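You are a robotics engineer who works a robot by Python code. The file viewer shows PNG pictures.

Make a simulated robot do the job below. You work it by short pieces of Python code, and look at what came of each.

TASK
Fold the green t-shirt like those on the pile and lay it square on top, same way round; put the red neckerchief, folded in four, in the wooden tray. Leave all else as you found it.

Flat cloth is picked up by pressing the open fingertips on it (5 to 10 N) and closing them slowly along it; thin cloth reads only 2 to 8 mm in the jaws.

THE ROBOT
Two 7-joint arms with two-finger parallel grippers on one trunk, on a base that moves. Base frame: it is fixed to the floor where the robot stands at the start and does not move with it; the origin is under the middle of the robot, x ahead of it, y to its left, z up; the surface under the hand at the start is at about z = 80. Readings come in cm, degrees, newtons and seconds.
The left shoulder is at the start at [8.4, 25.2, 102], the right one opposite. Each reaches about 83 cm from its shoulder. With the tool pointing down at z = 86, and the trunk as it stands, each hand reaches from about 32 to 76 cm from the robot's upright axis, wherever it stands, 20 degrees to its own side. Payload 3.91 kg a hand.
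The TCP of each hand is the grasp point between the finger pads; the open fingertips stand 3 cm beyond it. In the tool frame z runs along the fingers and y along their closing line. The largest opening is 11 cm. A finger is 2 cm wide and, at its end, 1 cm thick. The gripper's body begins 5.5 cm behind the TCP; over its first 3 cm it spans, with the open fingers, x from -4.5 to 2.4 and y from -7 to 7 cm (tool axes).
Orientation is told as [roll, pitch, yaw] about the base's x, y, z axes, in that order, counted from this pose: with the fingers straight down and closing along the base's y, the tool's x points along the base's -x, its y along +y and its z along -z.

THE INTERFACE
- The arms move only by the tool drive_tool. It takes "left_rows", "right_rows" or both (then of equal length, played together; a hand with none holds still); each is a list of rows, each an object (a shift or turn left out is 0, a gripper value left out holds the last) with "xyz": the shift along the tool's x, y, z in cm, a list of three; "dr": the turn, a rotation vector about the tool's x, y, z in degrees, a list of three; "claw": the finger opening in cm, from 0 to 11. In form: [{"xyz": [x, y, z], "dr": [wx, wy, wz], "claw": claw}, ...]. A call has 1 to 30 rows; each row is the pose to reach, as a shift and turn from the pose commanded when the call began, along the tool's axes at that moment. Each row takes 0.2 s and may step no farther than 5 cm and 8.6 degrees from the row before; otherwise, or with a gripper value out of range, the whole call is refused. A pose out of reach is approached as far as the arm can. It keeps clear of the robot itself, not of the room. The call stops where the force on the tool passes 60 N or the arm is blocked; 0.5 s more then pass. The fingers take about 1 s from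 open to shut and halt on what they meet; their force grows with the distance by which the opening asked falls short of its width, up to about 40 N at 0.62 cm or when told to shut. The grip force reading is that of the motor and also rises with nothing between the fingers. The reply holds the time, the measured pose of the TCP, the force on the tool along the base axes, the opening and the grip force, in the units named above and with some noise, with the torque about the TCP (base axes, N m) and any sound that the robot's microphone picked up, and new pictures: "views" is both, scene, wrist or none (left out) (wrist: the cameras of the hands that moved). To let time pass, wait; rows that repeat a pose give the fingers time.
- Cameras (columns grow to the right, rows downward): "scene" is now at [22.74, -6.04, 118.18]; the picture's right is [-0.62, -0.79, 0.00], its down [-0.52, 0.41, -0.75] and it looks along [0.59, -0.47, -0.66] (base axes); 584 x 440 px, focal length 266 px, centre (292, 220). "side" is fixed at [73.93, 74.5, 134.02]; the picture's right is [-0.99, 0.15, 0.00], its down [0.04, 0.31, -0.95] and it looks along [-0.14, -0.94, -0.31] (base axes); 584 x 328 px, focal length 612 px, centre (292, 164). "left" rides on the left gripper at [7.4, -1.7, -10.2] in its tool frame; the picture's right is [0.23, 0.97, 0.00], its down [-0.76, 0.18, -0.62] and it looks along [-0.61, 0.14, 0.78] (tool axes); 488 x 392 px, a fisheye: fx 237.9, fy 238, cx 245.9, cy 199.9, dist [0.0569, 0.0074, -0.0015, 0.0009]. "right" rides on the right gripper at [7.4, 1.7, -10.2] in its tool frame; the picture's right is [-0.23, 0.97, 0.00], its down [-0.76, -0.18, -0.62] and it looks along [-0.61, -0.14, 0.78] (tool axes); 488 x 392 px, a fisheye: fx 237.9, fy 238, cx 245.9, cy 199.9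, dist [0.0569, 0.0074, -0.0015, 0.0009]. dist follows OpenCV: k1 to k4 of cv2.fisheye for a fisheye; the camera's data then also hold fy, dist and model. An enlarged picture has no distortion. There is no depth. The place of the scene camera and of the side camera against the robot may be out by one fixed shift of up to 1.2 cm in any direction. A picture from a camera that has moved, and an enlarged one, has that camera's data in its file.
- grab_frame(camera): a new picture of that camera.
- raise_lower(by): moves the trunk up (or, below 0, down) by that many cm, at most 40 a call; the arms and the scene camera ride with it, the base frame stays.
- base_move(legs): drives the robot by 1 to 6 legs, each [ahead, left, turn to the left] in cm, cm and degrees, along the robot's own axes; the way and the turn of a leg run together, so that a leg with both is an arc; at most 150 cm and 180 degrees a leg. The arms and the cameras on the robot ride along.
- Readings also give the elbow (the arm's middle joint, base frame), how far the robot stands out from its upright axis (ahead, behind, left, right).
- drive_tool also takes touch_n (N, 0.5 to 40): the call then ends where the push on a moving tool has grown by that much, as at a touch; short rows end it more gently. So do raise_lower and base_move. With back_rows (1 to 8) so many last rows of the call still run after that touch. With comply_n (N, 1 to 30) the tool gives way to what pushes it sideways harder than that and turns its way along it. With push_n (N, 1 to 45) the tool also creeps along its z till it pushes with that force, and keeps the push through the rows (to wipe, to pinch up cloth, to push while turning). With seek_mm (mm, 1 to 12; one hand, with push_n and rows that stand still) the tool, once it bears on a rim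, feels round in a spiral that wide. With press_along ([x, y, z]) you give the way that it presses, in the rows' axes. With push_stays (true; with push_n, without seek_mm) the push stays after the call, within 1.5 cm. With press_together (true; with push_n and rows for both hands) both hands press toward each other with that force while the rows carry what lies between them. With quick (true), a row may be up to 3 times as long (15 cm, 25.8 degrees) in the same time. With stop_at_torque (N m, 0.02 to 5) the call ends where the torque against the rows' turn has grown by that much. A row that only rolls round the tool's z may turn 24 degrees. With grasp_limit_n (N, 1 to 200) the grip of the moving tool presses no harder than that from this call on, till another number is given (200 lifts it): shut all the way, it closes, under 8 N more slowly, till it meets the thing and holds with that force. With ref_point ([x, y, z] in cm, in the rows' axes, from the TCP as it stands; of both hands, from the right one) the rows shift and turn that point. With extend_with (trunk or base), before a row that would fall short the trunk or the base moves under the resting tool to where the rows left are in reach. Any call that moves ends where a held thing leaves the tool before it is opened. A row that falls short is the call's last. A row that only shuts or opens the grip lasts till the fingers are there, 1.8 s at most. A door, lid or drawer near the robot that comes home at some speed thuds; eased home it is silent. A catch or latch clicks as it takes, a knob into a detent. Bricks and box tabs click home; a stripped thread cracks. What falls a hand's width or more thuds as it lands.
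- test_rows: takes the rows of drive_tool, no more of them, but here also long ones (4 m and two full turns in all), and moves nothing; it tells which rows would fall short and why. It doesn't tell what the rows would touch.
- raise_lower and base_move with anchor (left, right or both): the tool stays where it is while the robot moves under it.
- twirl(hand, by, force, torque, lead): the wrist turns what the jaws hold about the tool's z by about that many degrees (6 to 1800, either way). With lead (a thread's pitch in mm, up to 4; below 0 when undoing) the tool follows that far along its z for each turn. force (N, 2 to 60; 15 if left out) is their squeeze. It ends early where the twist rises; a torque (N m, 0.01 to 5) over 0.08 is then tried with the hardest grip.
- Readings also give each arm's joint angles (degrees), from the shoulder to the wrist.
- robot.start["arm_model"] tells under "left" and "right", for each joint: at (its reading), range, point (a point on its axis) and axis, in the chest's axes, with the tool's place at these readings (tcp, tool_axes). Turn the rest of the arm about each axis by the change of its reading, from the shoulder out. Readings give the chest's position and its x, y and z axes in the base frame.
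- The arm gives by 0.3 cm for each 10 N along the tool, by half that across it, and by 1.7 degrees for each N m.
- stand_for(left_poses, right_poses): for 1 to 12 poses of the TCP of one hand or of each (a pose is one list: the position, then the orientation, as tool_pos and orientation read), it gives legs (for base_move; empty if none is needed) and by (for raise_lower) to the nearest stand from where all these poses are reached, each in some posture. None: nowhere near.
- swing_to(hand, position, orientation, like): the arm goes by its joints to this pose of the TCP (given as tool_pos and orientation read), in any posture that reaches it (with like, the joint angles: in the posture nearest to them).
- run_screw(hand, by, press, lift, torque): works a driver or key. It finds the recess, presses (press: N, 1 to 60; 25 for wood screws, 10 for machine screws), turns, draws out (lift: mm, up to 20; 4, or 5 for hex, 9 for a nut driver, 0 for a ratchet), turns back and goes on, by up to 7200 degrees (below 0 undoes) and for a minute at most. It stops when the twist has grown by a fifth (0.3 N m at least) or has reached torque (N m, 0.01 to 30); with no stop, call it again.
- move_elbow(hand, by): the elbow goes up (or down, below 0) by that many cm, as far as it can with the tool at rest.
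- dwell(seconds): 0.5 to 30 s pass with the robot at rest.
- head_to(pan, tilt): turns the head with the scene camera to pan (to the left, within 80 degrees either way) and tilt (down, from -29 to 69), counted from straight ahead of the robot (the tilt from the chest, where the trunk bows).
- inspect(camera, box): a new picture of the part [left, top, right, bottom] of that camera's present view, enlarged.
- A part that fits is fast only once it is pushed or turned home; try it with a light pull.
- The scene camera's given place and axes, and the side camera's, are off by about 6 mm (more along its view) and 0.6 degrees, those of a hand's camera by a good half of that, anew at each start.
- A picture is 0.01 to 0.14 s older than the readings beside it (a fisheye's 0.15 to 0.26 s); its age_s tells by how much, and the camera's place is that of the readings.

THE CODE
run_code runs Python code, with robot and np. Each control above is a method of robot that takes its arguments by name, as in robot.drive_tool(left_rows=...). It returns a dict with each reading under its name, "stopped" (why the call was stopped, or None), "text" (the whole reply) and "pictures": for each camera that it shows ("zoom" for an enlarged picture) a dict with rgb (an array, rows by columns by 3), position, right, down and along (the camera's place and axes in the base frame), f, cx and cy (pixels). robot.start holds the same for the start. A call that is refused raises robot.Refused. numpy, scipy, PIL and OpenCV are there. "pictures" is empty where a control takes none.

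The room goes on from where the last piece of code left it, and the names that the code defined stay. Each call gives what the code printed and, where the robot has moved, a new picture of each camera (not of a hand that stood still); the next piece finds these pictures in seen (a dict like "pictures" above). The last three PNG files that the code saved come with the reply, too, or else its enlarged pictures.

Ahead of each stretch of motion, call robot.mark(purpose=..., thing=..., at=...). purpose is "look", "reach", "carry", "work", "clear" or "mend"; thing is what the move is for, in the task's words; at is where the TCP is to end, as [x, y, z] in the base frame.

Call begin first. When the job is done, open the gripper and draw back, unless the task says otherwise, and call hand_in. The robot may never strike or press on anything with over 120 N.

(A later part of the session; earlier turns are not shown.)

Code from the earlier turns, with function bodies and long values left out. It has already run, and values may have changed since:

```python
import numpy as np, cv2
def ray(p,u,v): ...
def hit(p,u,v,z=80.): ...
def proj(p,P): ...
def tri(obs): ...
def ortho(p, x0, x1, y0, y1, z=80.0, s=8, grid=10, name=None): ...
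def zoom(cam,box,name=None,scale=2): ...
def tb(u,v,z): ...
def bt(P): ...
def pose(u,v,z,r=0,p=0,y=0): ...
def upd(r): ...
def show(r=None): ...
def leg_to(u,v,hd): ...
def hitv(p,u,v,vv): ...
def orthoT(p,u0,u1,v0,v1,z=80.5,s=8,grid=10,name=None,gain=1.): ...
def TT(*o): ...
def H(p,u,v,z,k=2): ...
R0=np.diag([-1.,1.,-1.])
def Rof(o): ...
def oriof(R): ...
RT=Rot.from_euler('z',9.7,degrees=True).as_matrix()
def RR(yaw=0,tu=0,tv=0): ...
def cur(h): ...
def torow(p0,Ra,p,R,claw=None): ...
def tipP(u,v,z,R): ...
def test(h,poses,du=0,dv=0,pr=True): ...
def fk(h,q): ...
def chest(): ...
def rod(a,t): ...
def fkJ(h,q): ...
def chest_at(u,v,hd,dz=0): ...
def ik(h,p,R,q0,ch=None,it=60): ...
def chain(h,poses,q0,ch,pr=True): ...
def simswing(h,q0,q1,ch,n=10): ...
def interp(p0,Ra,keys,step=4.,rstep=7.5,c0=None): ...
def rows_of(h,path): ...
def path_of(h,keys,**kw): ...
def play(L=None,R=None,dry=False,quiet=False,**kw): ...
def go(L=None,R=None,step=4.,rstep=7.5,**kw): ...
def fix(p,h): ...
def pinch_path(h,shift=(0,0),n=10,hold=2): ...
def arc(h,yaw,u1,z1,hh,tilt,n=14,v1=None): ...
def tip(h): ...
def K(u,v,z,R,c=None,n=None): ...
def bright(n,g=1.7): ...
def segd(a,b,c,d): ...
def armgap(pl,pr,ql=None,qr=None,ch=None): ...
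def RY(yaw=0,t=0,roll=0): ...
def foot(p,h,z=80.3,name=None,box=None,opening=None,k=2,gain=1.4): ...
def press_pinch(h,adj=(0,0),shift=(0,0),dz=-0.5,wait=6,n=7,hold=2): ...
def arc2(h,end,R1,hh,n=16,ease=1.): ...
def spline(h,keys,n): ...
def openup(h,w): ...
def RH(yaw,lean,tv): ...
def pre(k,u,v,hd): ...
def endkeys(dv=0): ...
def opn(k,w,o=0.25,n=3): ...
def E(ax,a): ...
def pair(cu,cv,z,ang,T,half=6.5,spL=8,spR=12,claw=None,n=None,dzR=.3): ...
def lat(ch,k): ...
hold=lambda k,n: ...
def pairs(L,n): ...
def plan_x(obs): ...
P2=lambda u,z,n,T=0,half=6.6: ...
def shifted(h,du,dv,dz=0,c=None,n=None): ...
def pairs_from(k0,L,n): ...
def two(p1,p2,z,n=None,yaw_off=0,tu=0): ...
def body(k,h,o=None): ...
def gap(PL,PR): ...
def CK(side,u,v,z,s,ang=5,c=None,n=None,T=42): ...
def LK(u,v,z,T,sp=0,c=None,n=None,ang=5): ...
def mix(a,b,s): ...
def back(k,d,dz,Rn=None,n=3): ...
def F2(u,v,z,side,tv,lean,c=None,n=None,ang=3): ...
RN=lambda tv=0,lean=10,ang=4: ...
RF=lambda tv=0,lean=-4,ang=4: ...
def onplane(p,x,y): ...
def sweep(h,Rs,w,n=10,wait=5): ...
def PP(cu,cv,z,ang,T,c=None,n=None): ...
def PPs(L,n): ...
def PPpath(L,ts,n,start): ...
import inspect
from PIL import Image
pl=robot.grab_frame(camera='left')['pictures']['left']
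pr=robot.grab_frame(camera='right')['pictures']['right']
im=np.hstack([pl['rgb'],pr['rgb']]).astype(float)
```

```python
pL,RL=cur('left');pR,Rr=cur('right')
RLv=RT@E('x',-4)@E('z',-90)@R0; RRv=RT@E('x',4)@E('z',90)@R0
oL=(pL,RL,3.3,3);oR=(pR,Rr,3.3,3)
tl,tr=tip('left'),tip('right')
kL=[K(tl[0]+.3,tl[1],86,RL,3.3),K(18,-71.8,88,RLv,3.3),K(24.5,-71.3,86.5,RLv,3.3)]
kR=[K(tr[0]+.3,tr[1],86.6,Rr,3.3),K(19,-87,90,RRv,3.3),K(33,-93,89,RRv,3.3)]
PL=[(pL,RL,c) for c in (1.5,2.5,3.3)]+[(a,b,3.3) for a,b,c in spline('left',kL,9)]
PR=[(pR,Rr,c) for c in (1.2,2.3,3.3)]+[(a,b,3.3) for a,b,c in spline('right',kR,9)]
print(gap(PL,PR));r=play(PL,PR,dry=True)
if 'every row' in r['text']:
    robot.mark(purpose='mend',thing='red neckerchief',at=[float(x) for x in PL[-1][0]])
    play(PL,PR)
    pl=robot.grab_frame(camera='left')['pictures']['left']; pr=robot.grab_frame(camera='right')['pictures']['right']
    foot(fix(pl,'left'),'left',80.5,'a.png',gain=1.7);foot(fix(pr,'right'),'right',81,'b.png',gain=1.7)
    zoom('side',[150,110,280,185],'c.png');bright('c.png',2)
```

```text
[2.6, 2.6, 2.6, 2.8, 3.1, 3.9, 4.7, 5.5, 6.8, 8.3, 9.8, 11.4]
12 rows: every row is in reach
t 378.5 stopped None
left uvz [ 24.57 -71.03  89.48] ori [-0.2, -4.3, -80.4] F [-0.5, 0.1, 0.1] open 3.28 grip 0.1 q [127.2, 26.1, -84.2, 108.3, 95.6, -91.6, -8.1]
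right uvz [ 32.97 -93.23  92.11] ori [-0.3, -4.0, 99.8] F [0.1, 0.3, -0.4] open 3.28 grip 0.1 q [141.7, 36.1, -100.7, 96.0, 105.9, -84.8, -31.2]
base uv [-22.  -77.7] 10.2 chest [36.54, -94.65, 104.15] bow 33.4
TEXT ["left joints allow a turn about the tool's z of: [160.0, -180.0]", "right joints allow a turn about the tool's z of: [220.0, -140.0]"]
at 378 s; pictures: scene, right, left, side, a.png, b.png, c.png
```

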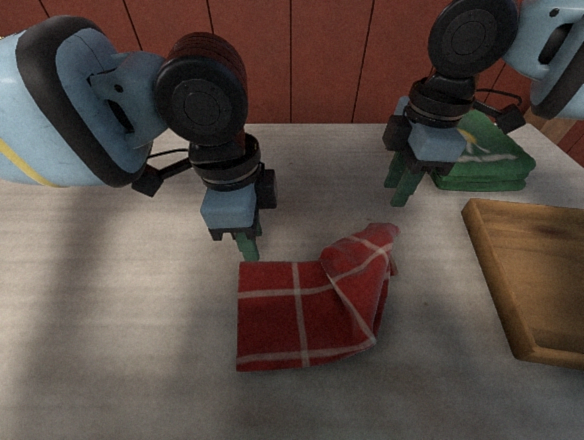

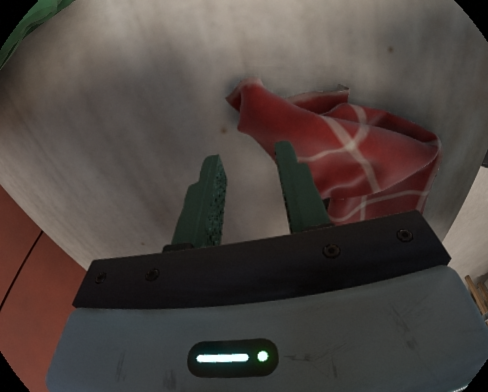

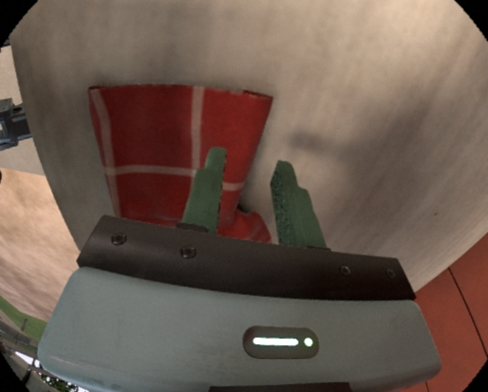

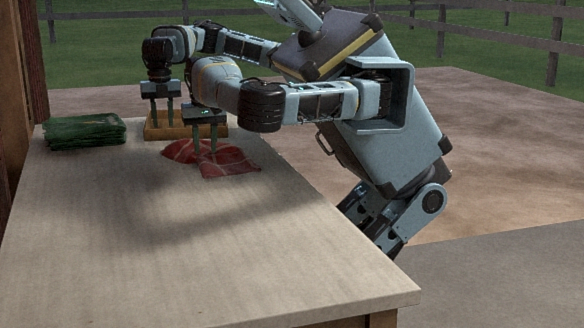

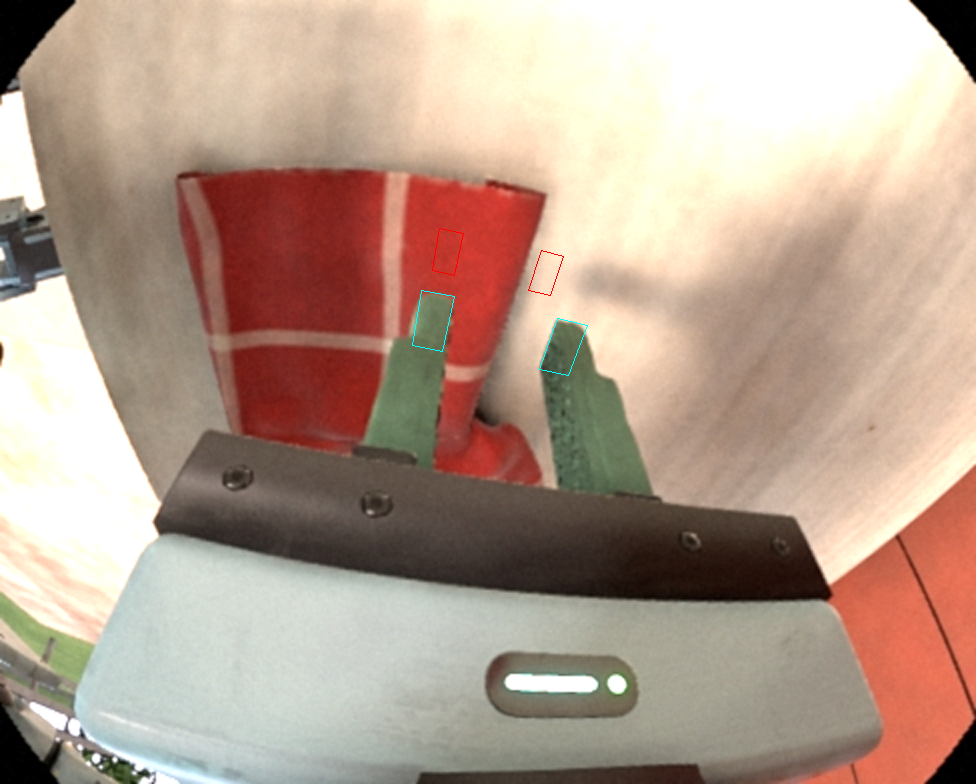

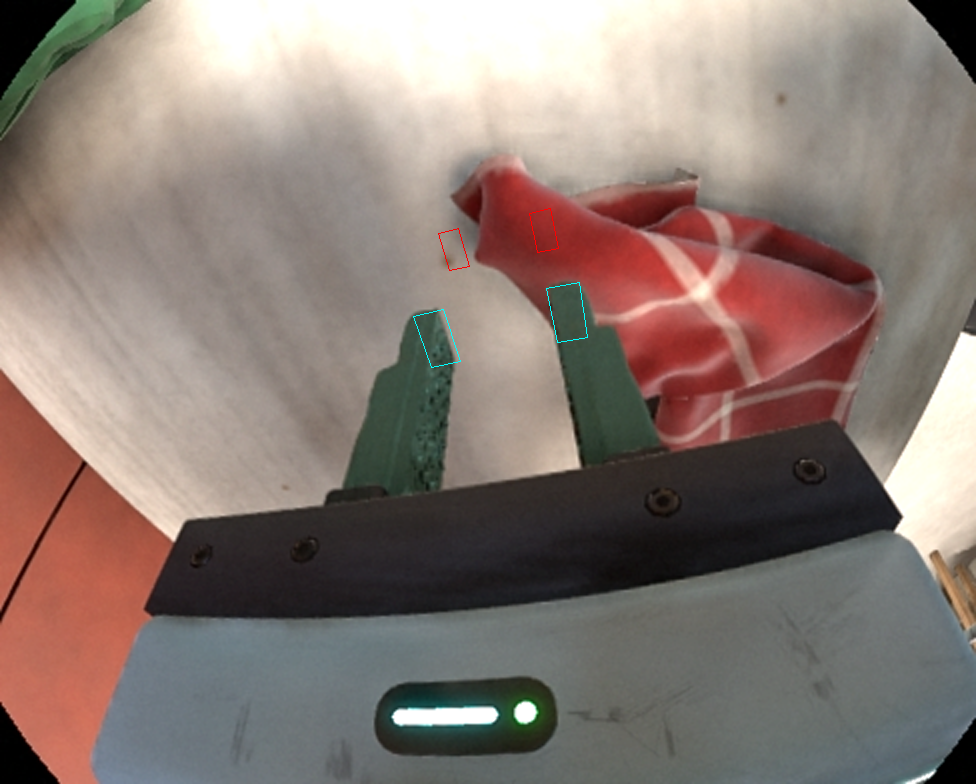

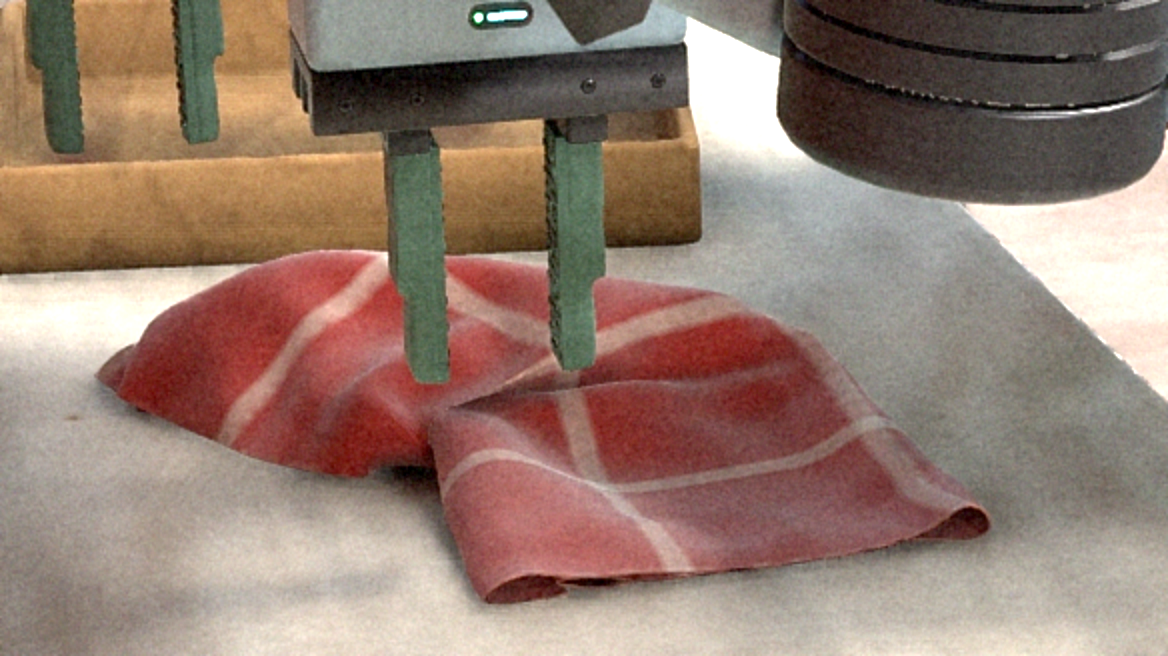

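```python
zl=zoom('left',[215,65,295,125],'a.png');bright('a.png',1.8)
zr=zoom('right',[215,60,305,150],'b.png');bright('b.png',1.9)
zs=zoom('side',[195,158,265,188],'c.png');bright('c.png',2.2)
zsc=zoom('scene',[300,205,420,295]);
pl=robot.grab_frame(camera='left')['pictures']['left']; pr=robot.grab_frame(camera='right')['pictures']['right']
plf=fix(pl,'left');prf=fix(pr,'right')
print('D loop',H(plf,545,194,80.6),'hem corner',H(plf,488,181,80.1),'stripe',H(plf,397,173,80.4),'fold',H(plf,480,400,80.6))
print('C',H(prf,452,197,80.5),H(prf,477,260,80.6),H(prf,520,160,81),H(prf,485,165,81))
```

```text
D loop [ 25.7 -68.3  80.6] hem corner [ 23.4 -68.4  80.1] stripe [ 19.9 -68.8  80.4] fold [ 25.5 -79.5  80.6]
C [ 34.6 -94.8  80.5] [ 34.3 -91.5  80.6] [ 31.3 -95.9  81. ] [ 32.8 -96.1  81. ]
at 378 s; pictures: a.png, b.png, c.png
```

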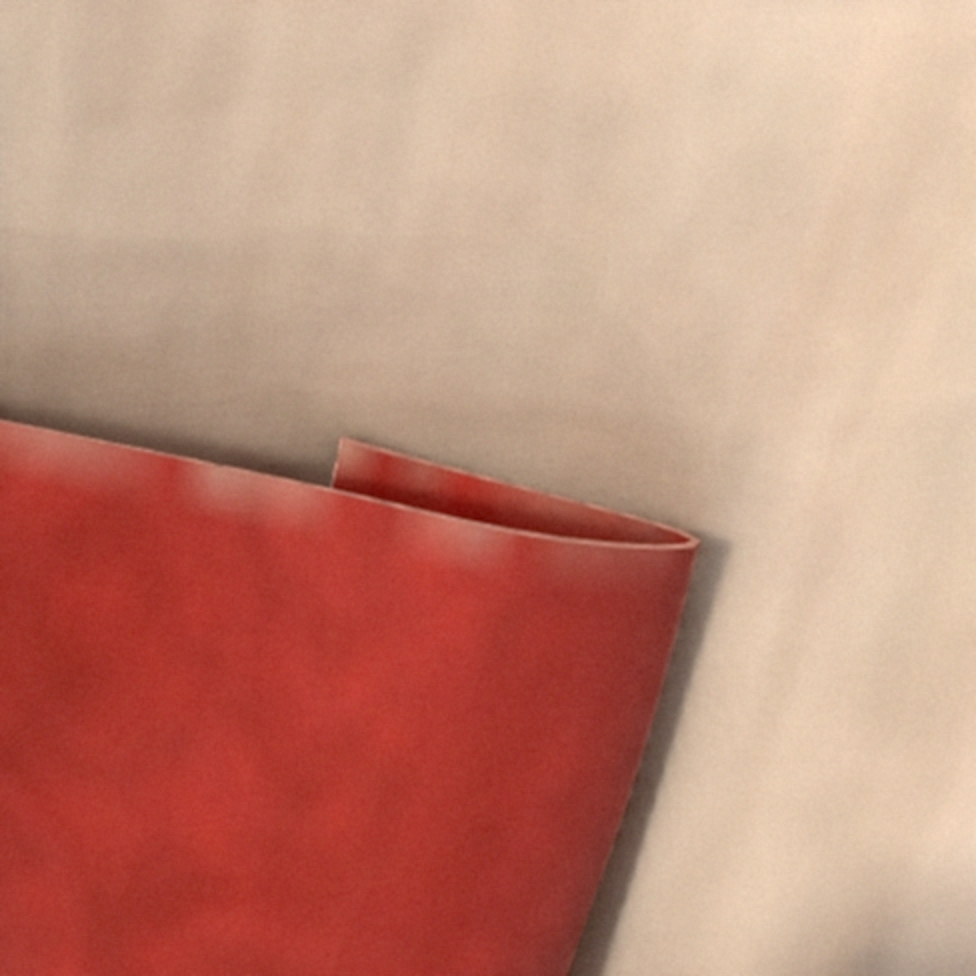

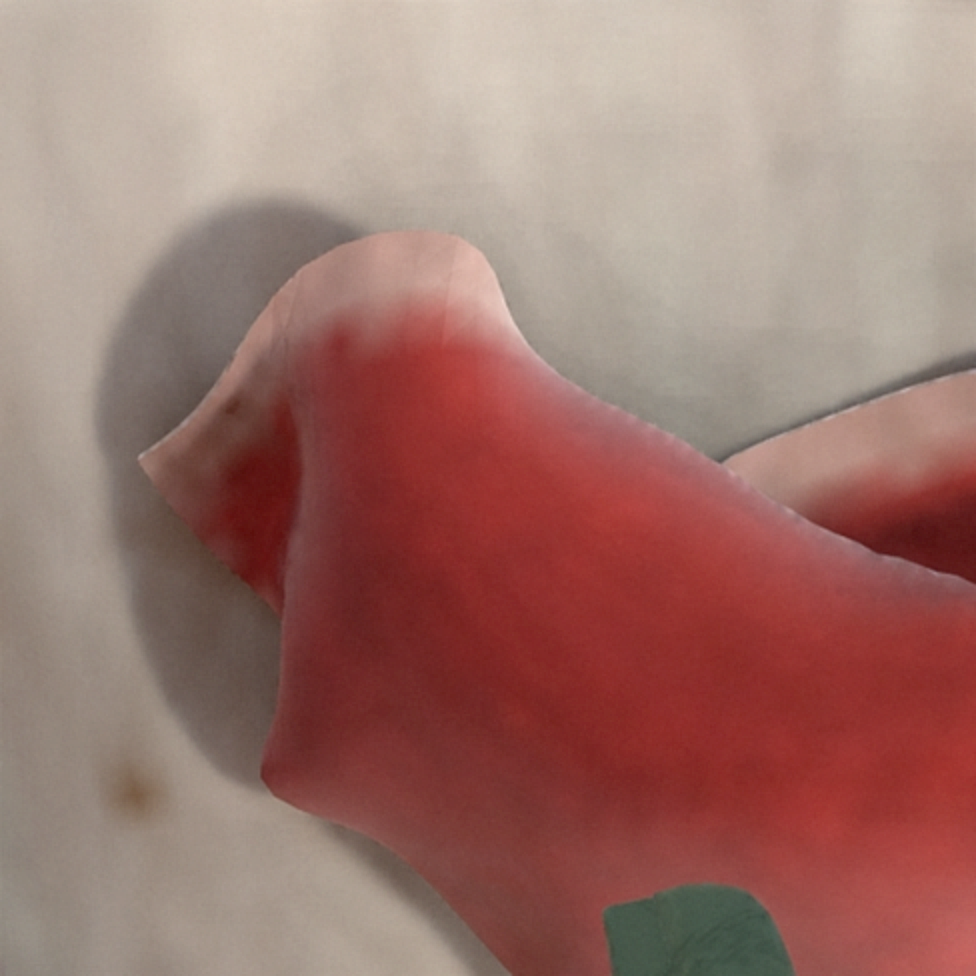

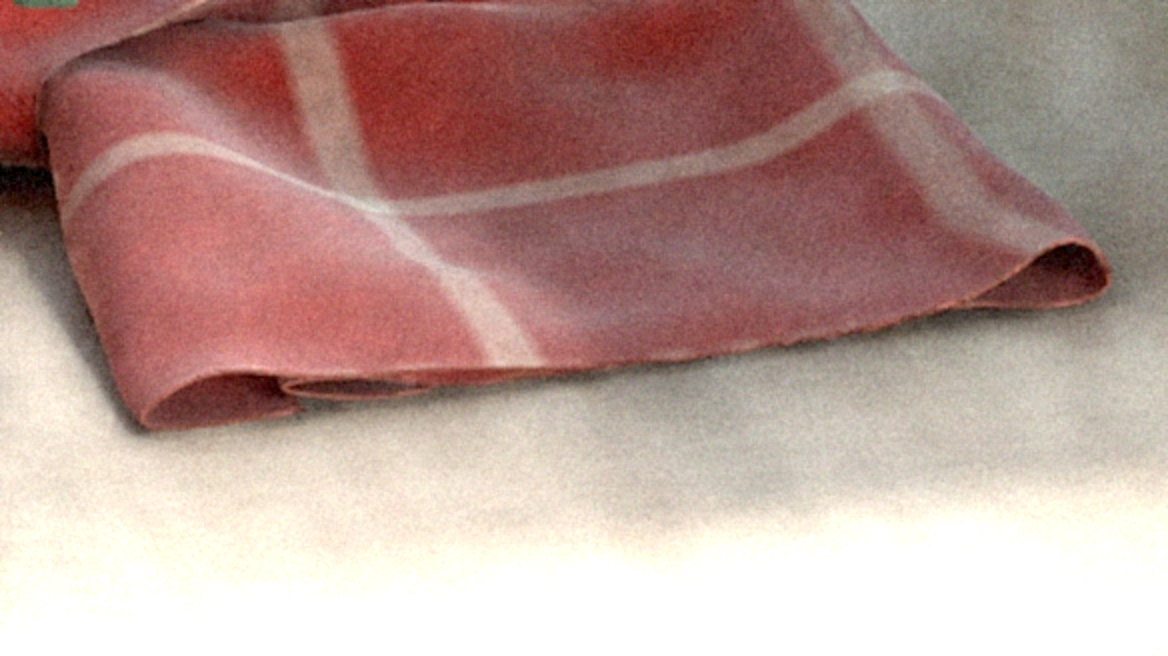

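```python
zsc=zoom('scene',[345,210,415,280],'a.png');bright('a.png',2.2)
zs=zoom('side',[155,130,215,170],'c.png');bright('c.png',2.0)
print(zsc['rgb'].shape,zs['rgb'].shape,zr['rgb'].shape)
```

```text
(440, 584, 3) (328, 584, 3) (488, 488, 3)
at 378 s; pictures: a.png, c.png
```

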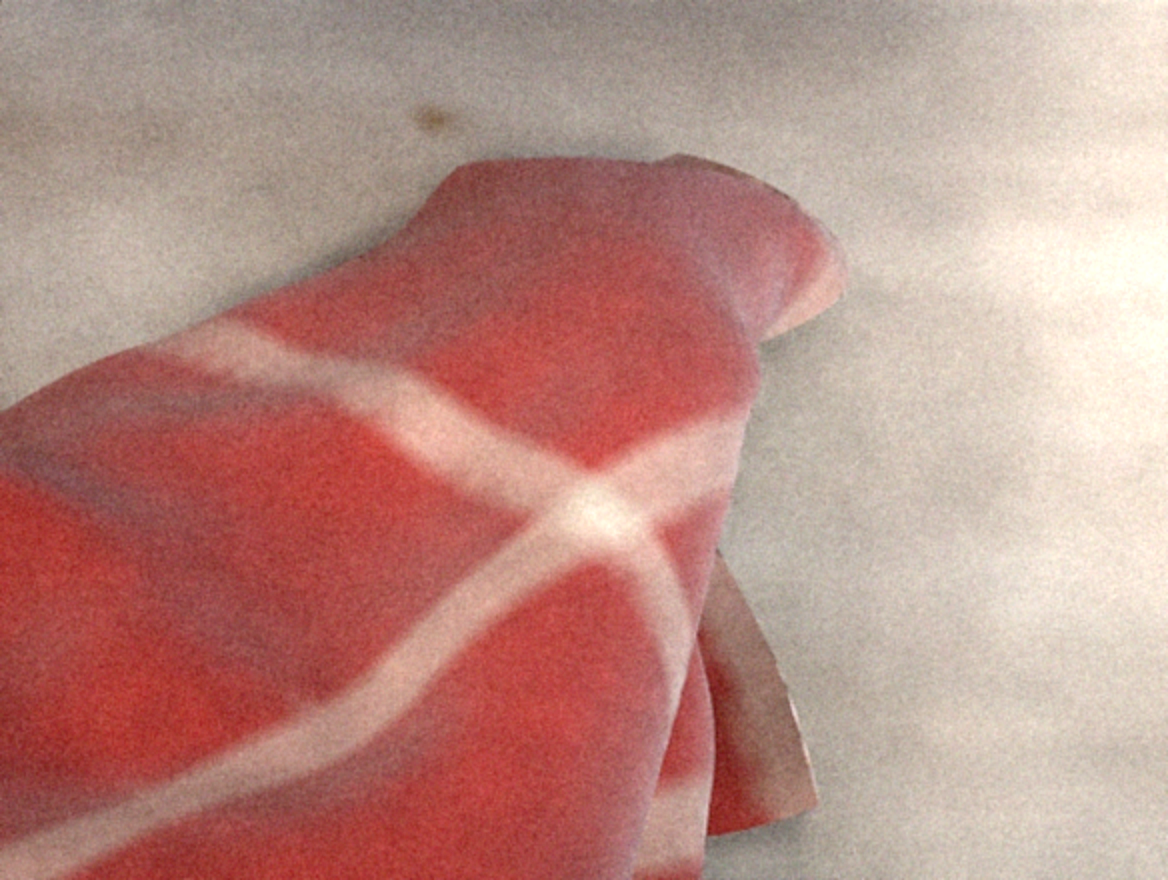

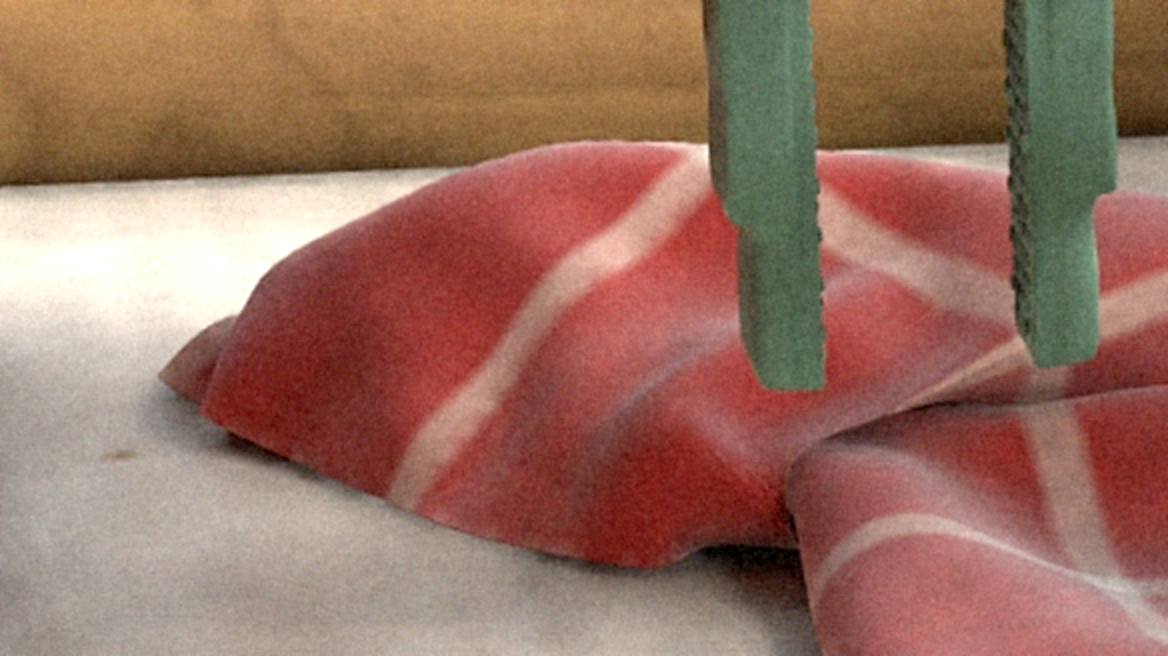

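```python
zrf=fix(zr,'right')
print('knot',H(zrf,133,792,80.35),H(zsc,432,120,80),H(zs,120,455,80))
print('knot tri',TT((zrf,133,792),(zsc,432,120)),TT((zrf,133,792),(zs,120,455)))
print('ridge-left',TT((zrf,262,772),(zsc,462,166)),TT((zrf,262,772),(zs,203,408)))
print('tip',TT((zrf,140,460),(zs,160,376)))
print('arch',TT((zrf,420,235),(zsc,843,265)))
print('cross',TT((prf,703,290),(zsc,595,515)))
print('stripe end',H(zsc,190,335,80.3),H(zs,400,503,80.1))
```

```text
knot [ 35.8 -91.6  80.4] [ 36.9 -91.4  80. ] [ 34.8 -93.3  80. ]
knot tri (array([ 36. , -91.4,  80.5]), [0.38, 0.38]) (array([ 35.3, -91.7,  80.6]), [0.39, 0.39])
ridge-left (array([ 34.6, -91.5,  81.1]), [0.42, 0.42]) (array([ 33.8, -91.9,  81.2]), [0.43, 0.43])
tip (array([ 34.2, -95. ,  81. ]), [0.4, 0.4])
arch (array([ 32. , -96.2,  82.1]), [0.42, 0.42])
cross (array([ 25.2, -90.4,  85.6]), [0.39, 0.39])
stripe end [ 32.4 -87.1  80.3] [ 30.4 -88.5  80.1]
at 378 s; pictures: none, as the robot has not moved
```

```python
RLp=pair(0,0,0,0,-2,6,0,0)[0][1]; RRp=pair(0,0,0,10,-1,6,0,0)[1][1]
kL=[K(25.1,-69.9,83,RLp,3.1),K(25.1,-69.9,81.5,RLp,3.1)]
kR=[K(33.0,-93.4,85.5,RRp,3.9),K(33.0,-93.4,82.3,RRp,3.9)]
PL=spline('left',kL,6);PR=spline('right',kR,6)
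r=play(PL,PR,dry=True)
if 'every row' in r['text']:
    robot.mark(purpose='mend',thing='red neckerchief',at=[float(x) for x in PL[-1][0]])
    play(PL,PR)
    pl=robot.grab_frame(camera='left')['pictures']['left']; pr=robot.grab_frame(camera='right')['pictures']['right']
    foot(fix(pl,'left'),'left',80.3,'a.png',gain=1.5);foot(fix(pr,'right'),'right',80.5,'b.png',gain=1.5)
    zoom('side',[150,125,260,187],'c.png');bright('c.png',2)
```

```text
6 rows: every row is in reach
t 380.2 stopped None
left uvz [ 25.21 -69.9   84.47] ori [-1.7, 0.0, -80.3] F [-0.5, -0.1, 0.1] open 3.28 grip 0.0 q [123.5, 25.5, -88.4, 106.4, 91.5, -91.7, -9.8]
right uvz [ 33.03 -93.38  85.21] ori [1.0, 0.0, 109.3] F [0.2, -0.1, -0.2] open 3.86 grip 0.0 q [136.3, 33.9, -104.8, 96.0, 100.2, -81.9, -39.2]
base uv [-21.9 -77.7] 10.2 chest [36.57, -94.65, 104.1] bow 33.5
TEXT ["left joints allow a turn about the tool's z of: [160.0, -180.0]", "right joints allow a turn about the tool's z of: [220.0, -130.0]"]
at 380 s; pictures: scene, right, left, side, a.png, b.png, c.png
```

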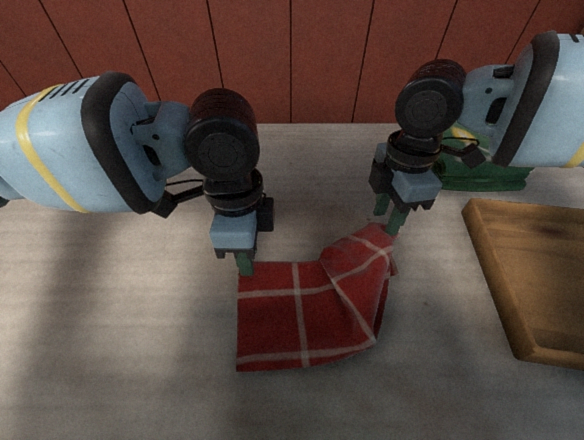

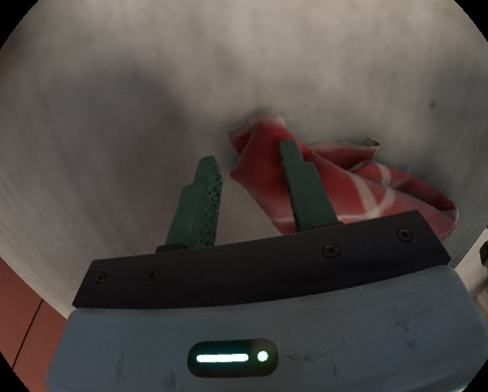

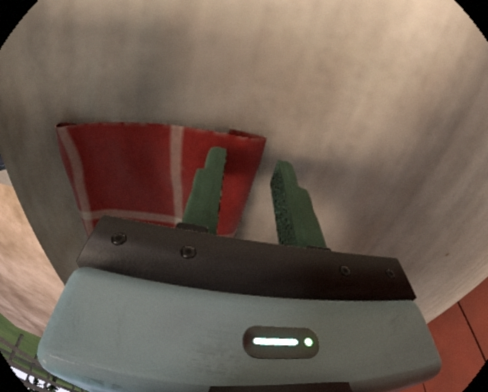

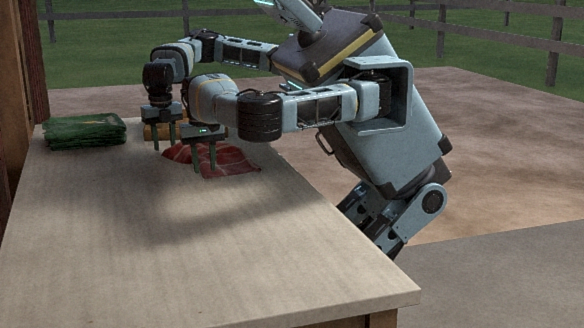

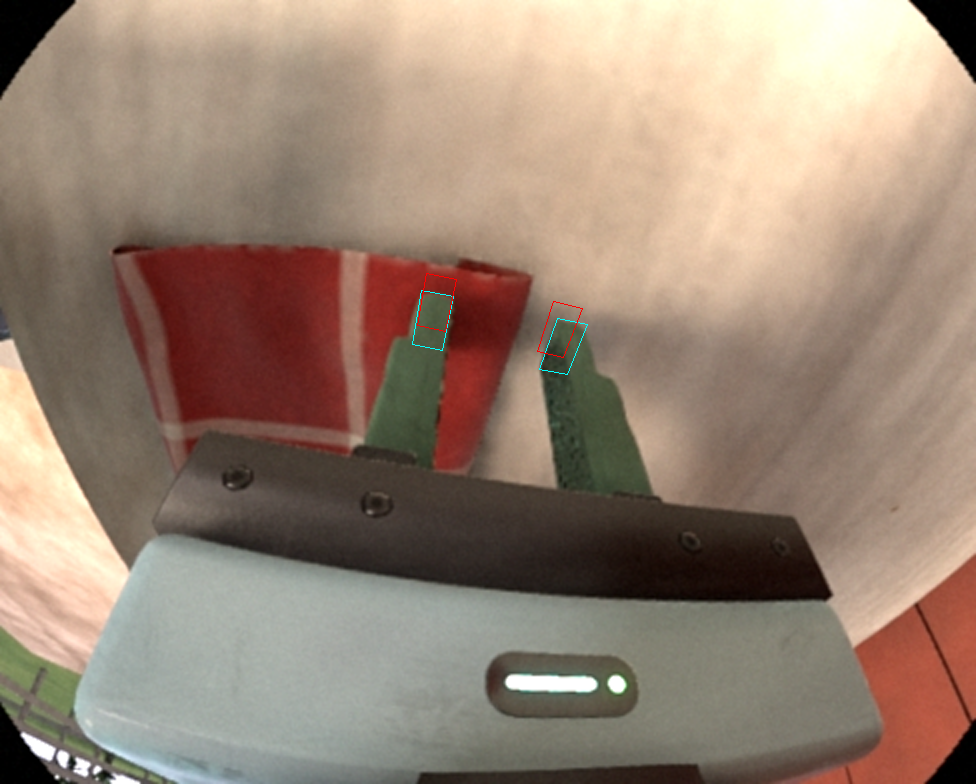

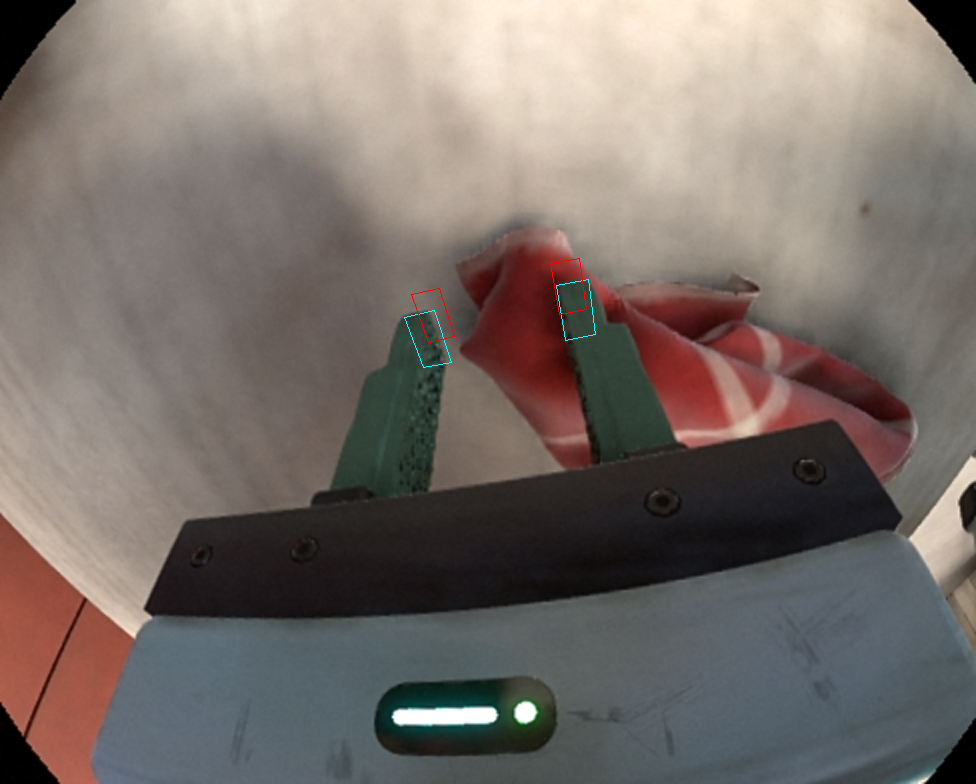

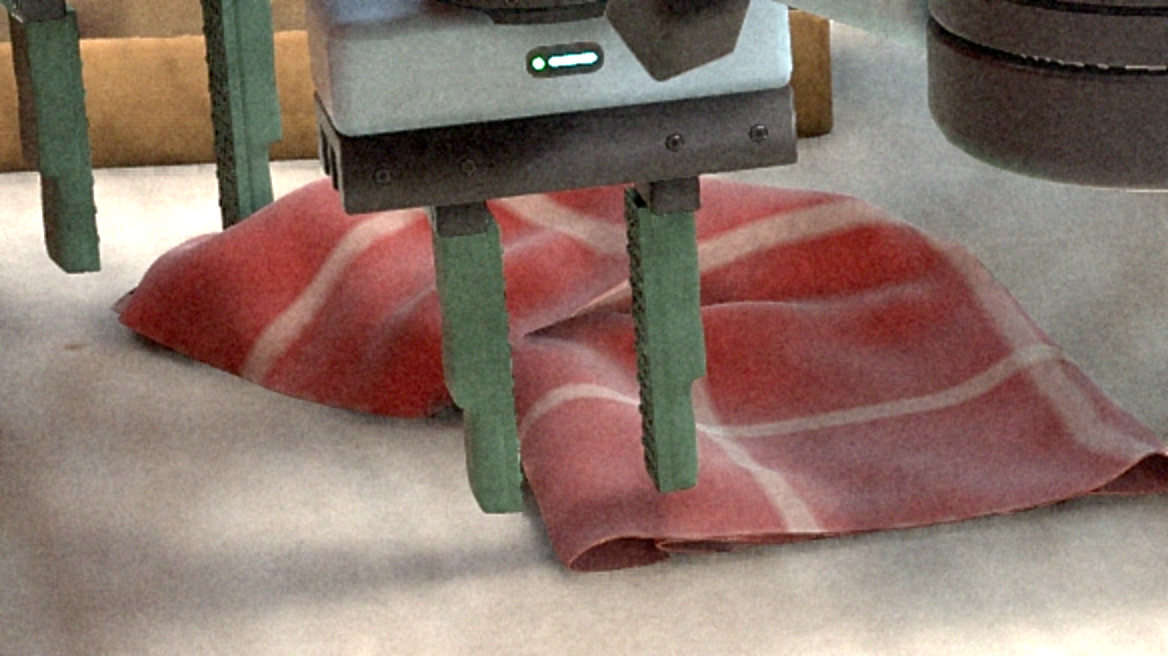

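```python
PL=press_pinch('left',adj=(0.3,-0.1),shift=(-1.3,0),dz=-1.3,wait=5,n=9)
PR=press_pinch('right',adj=(0.0,0.3),shift=(-1.3,-0.23),dz=-1.7,wait=5,n=9)
robot.mark(purpose='mend',thing='red neckerchief',at=[float(x) for x in PL[-1][0]])
play(PL,PR,push_n=8)
print(tip('left'),tip('right'))
zl=zoom('left',[190,100,310,200],'a.png');bright('a.png',1.7)
zr=zoom('right',[205,95,325,200],'b.png');bright('b.png',1.8)
zoom('side',[150,125,260,187],'c.png');bright('c.png',2)
```

```text
t 383.6 stopped None
left uvz [ 24.22 -70.03  83.12] ori [-1.5, 0.0, -80.3] F [1.4, -0.8, 6.6] open 0.45 grip 4.9 q [121.9, 25.8, -88.9, 108.4, 89.6, -90.9, -8.0]
right uvz [ 31.89 -93.21  83.41] ori [0.9, -0.1, 109.4] F [2.3, 0.5, 8.3] open 0.22 grip 40.5 q [134.3, 34.8, -104.8, 98.8, 97.8, -80.4, -37.0]
base uv [-21.9 -77.7] 10.2 chest [36.52, -94.66, 104.1] bow 33.5
TEXT ["left joints allow a turn about the tool's z of: [160.0, -180.0]", "right joints allow a turn about the tool's z of: [210.0, -130.0]"]
[ 24.13812669 -70.03145649  80.12102803] [ 31.84439983 -93.20871849  80.41037467]
at 384 s; pictures: scene, right, left, side, a.png, b.png, c.png
```

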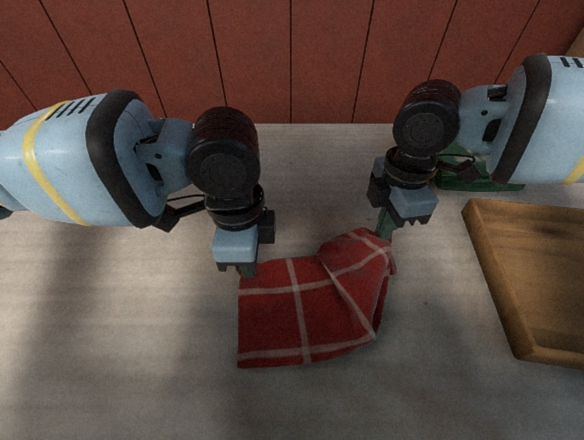

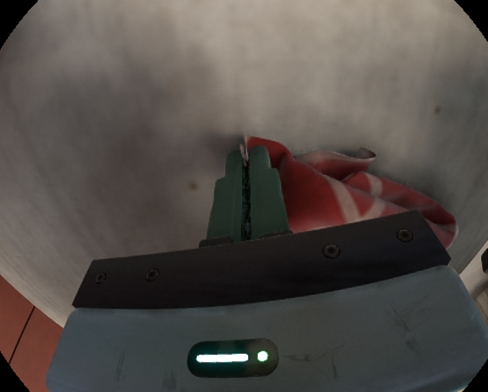

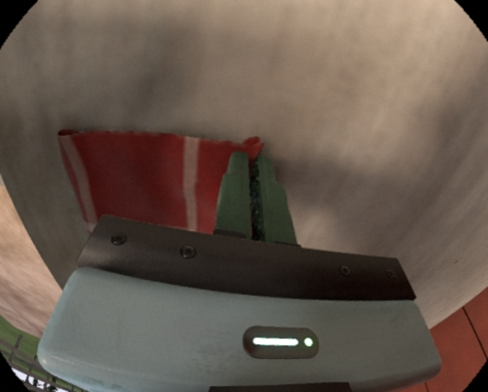

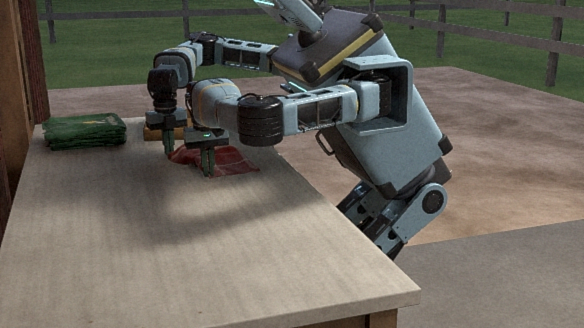

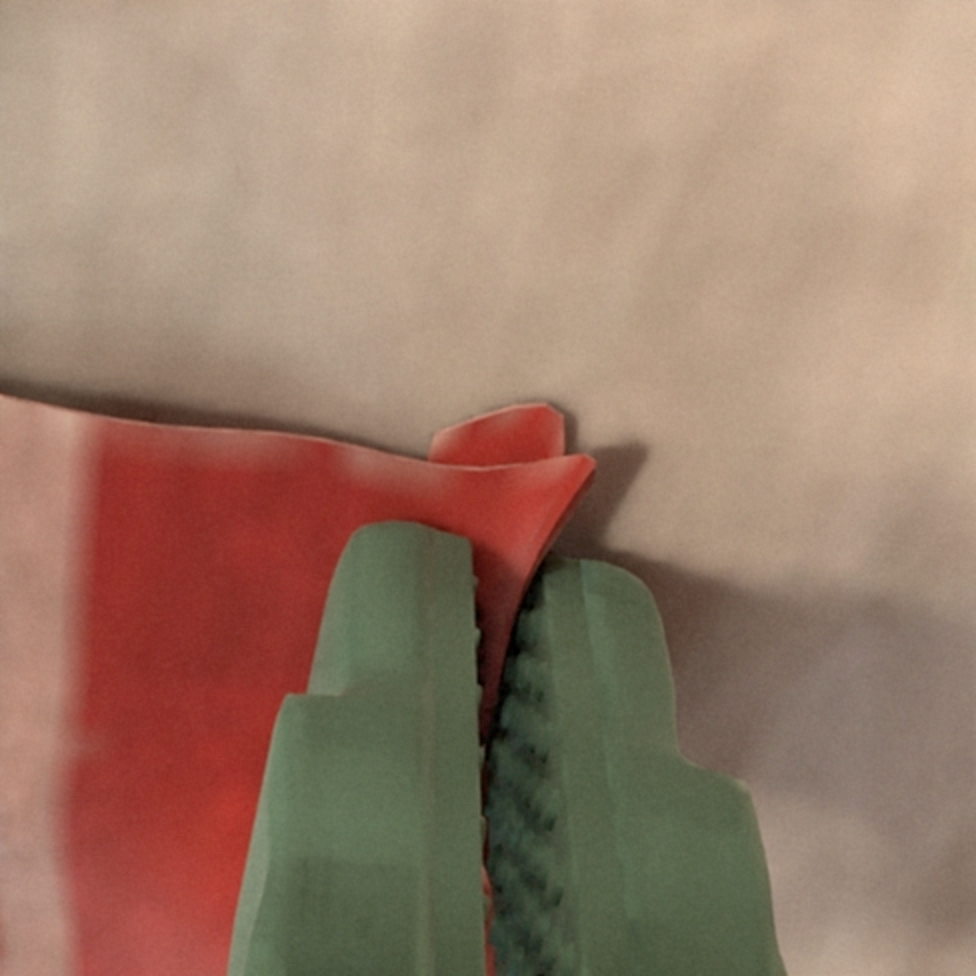

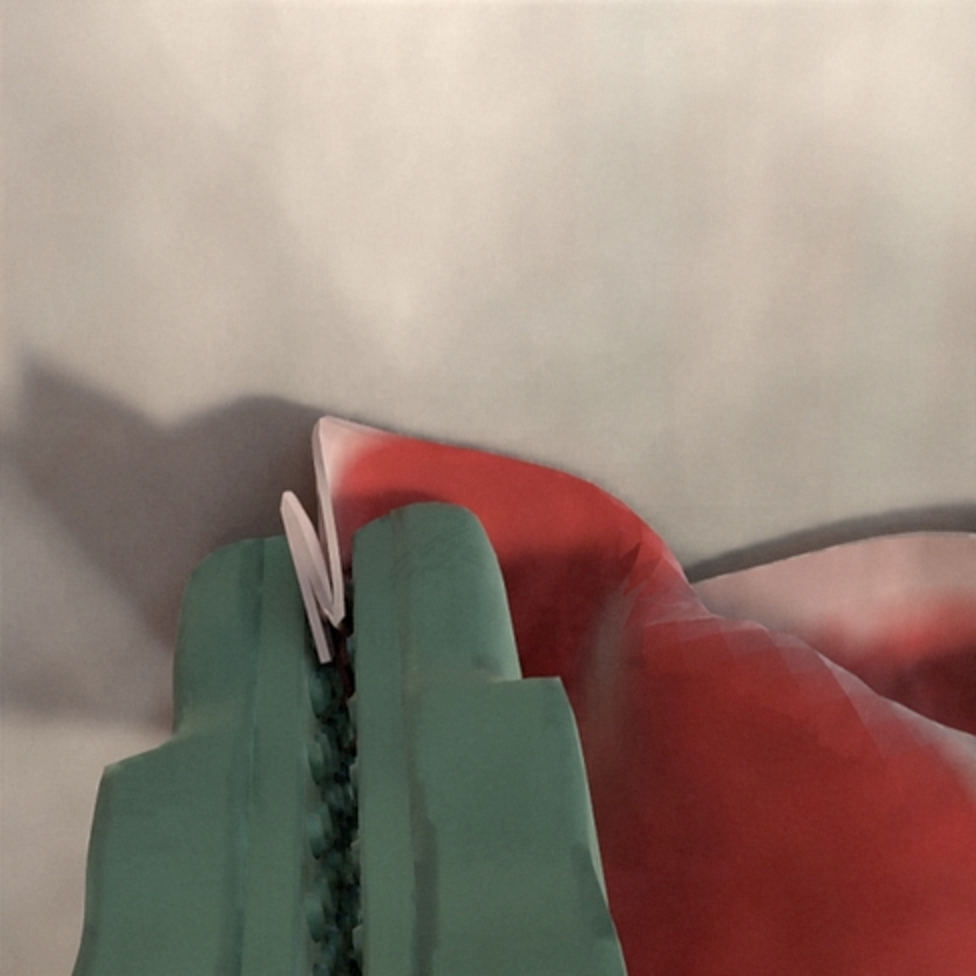

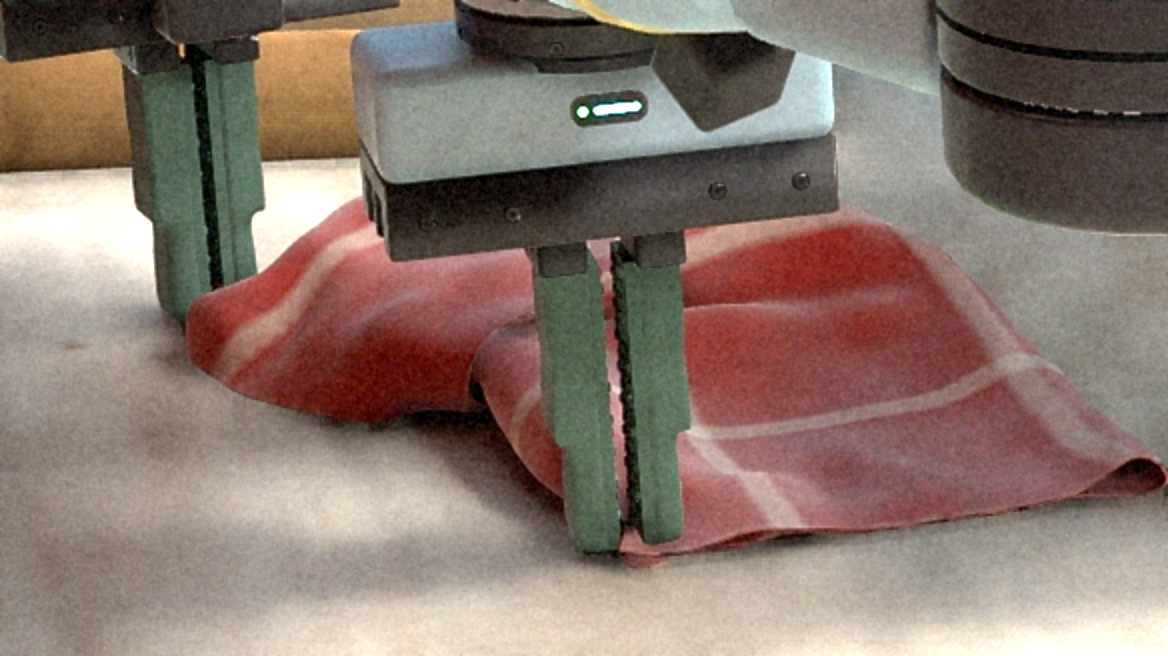

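```python
r=robot.grab_frame(camera='left');print(r['text'][:600]);print([k for k in r.keys()])
zoom('side',[203,162,233,182],'c.png');bright('c.png',2.2)
zoom('scene',[225,245,275,295],'a.png');bright('a.png',2.4)
```

```text
taken
['stopped', 'text', 'taken', 'pictures']
at 384 s; pictures: c.png, a.png
```

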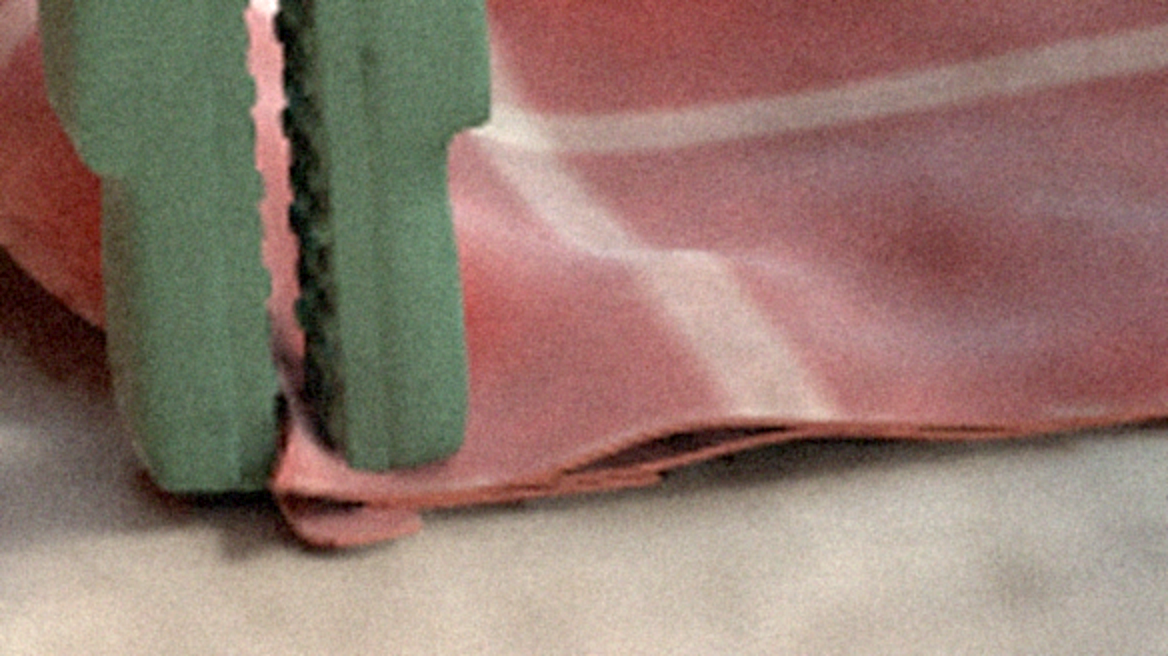

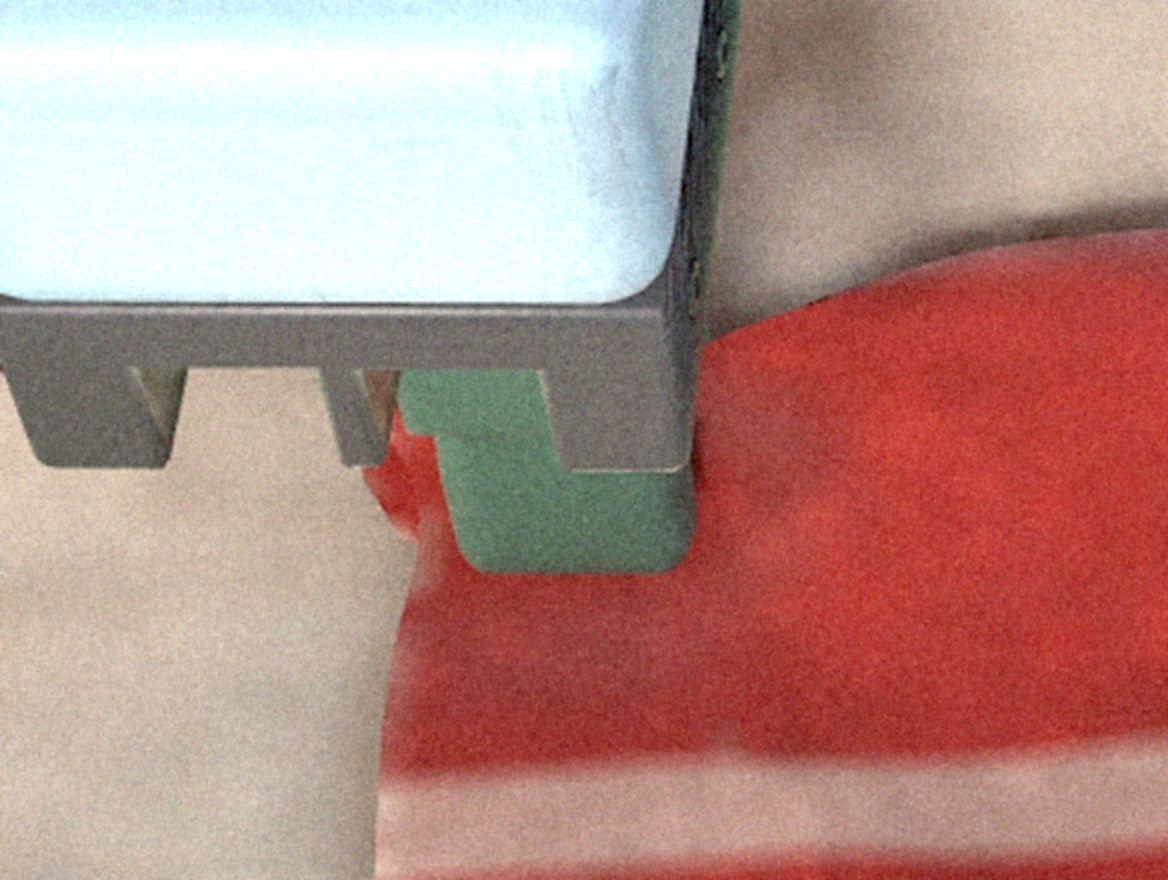

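```python
r=upd(robot.dwell(seconds=0.5));show(r)
zl=zoom('left',[220,115,290,185],'a.png');bright('a.png',2.0)
```

```text
t 384.1 stopped None
left uvz [ 24.22 -70.03  83.12] ori [-1.5, 0.0, -80.3] F [1.6, -0.6, 6.9] open 0.45 grip 4.9 q [121.8, 25.8, -88.9, 108.4, 89.6, -90.9, -8.0]
right uvz [ 31.9  -93.21  83.41] ori [0.9, -0.1, 109.4] F [2.3, 0.3, 8.3] open 0.22 grip 40.1 q [134.3, 34.8, -104.8, 98.8, 97.8, -80.4, -37.0]
base uv [-21.9 -77.7] 10.2 chest [36.52, -94.66, 104.11] bow 33.5
at 384 s; pictures: scene, side, a.png
```

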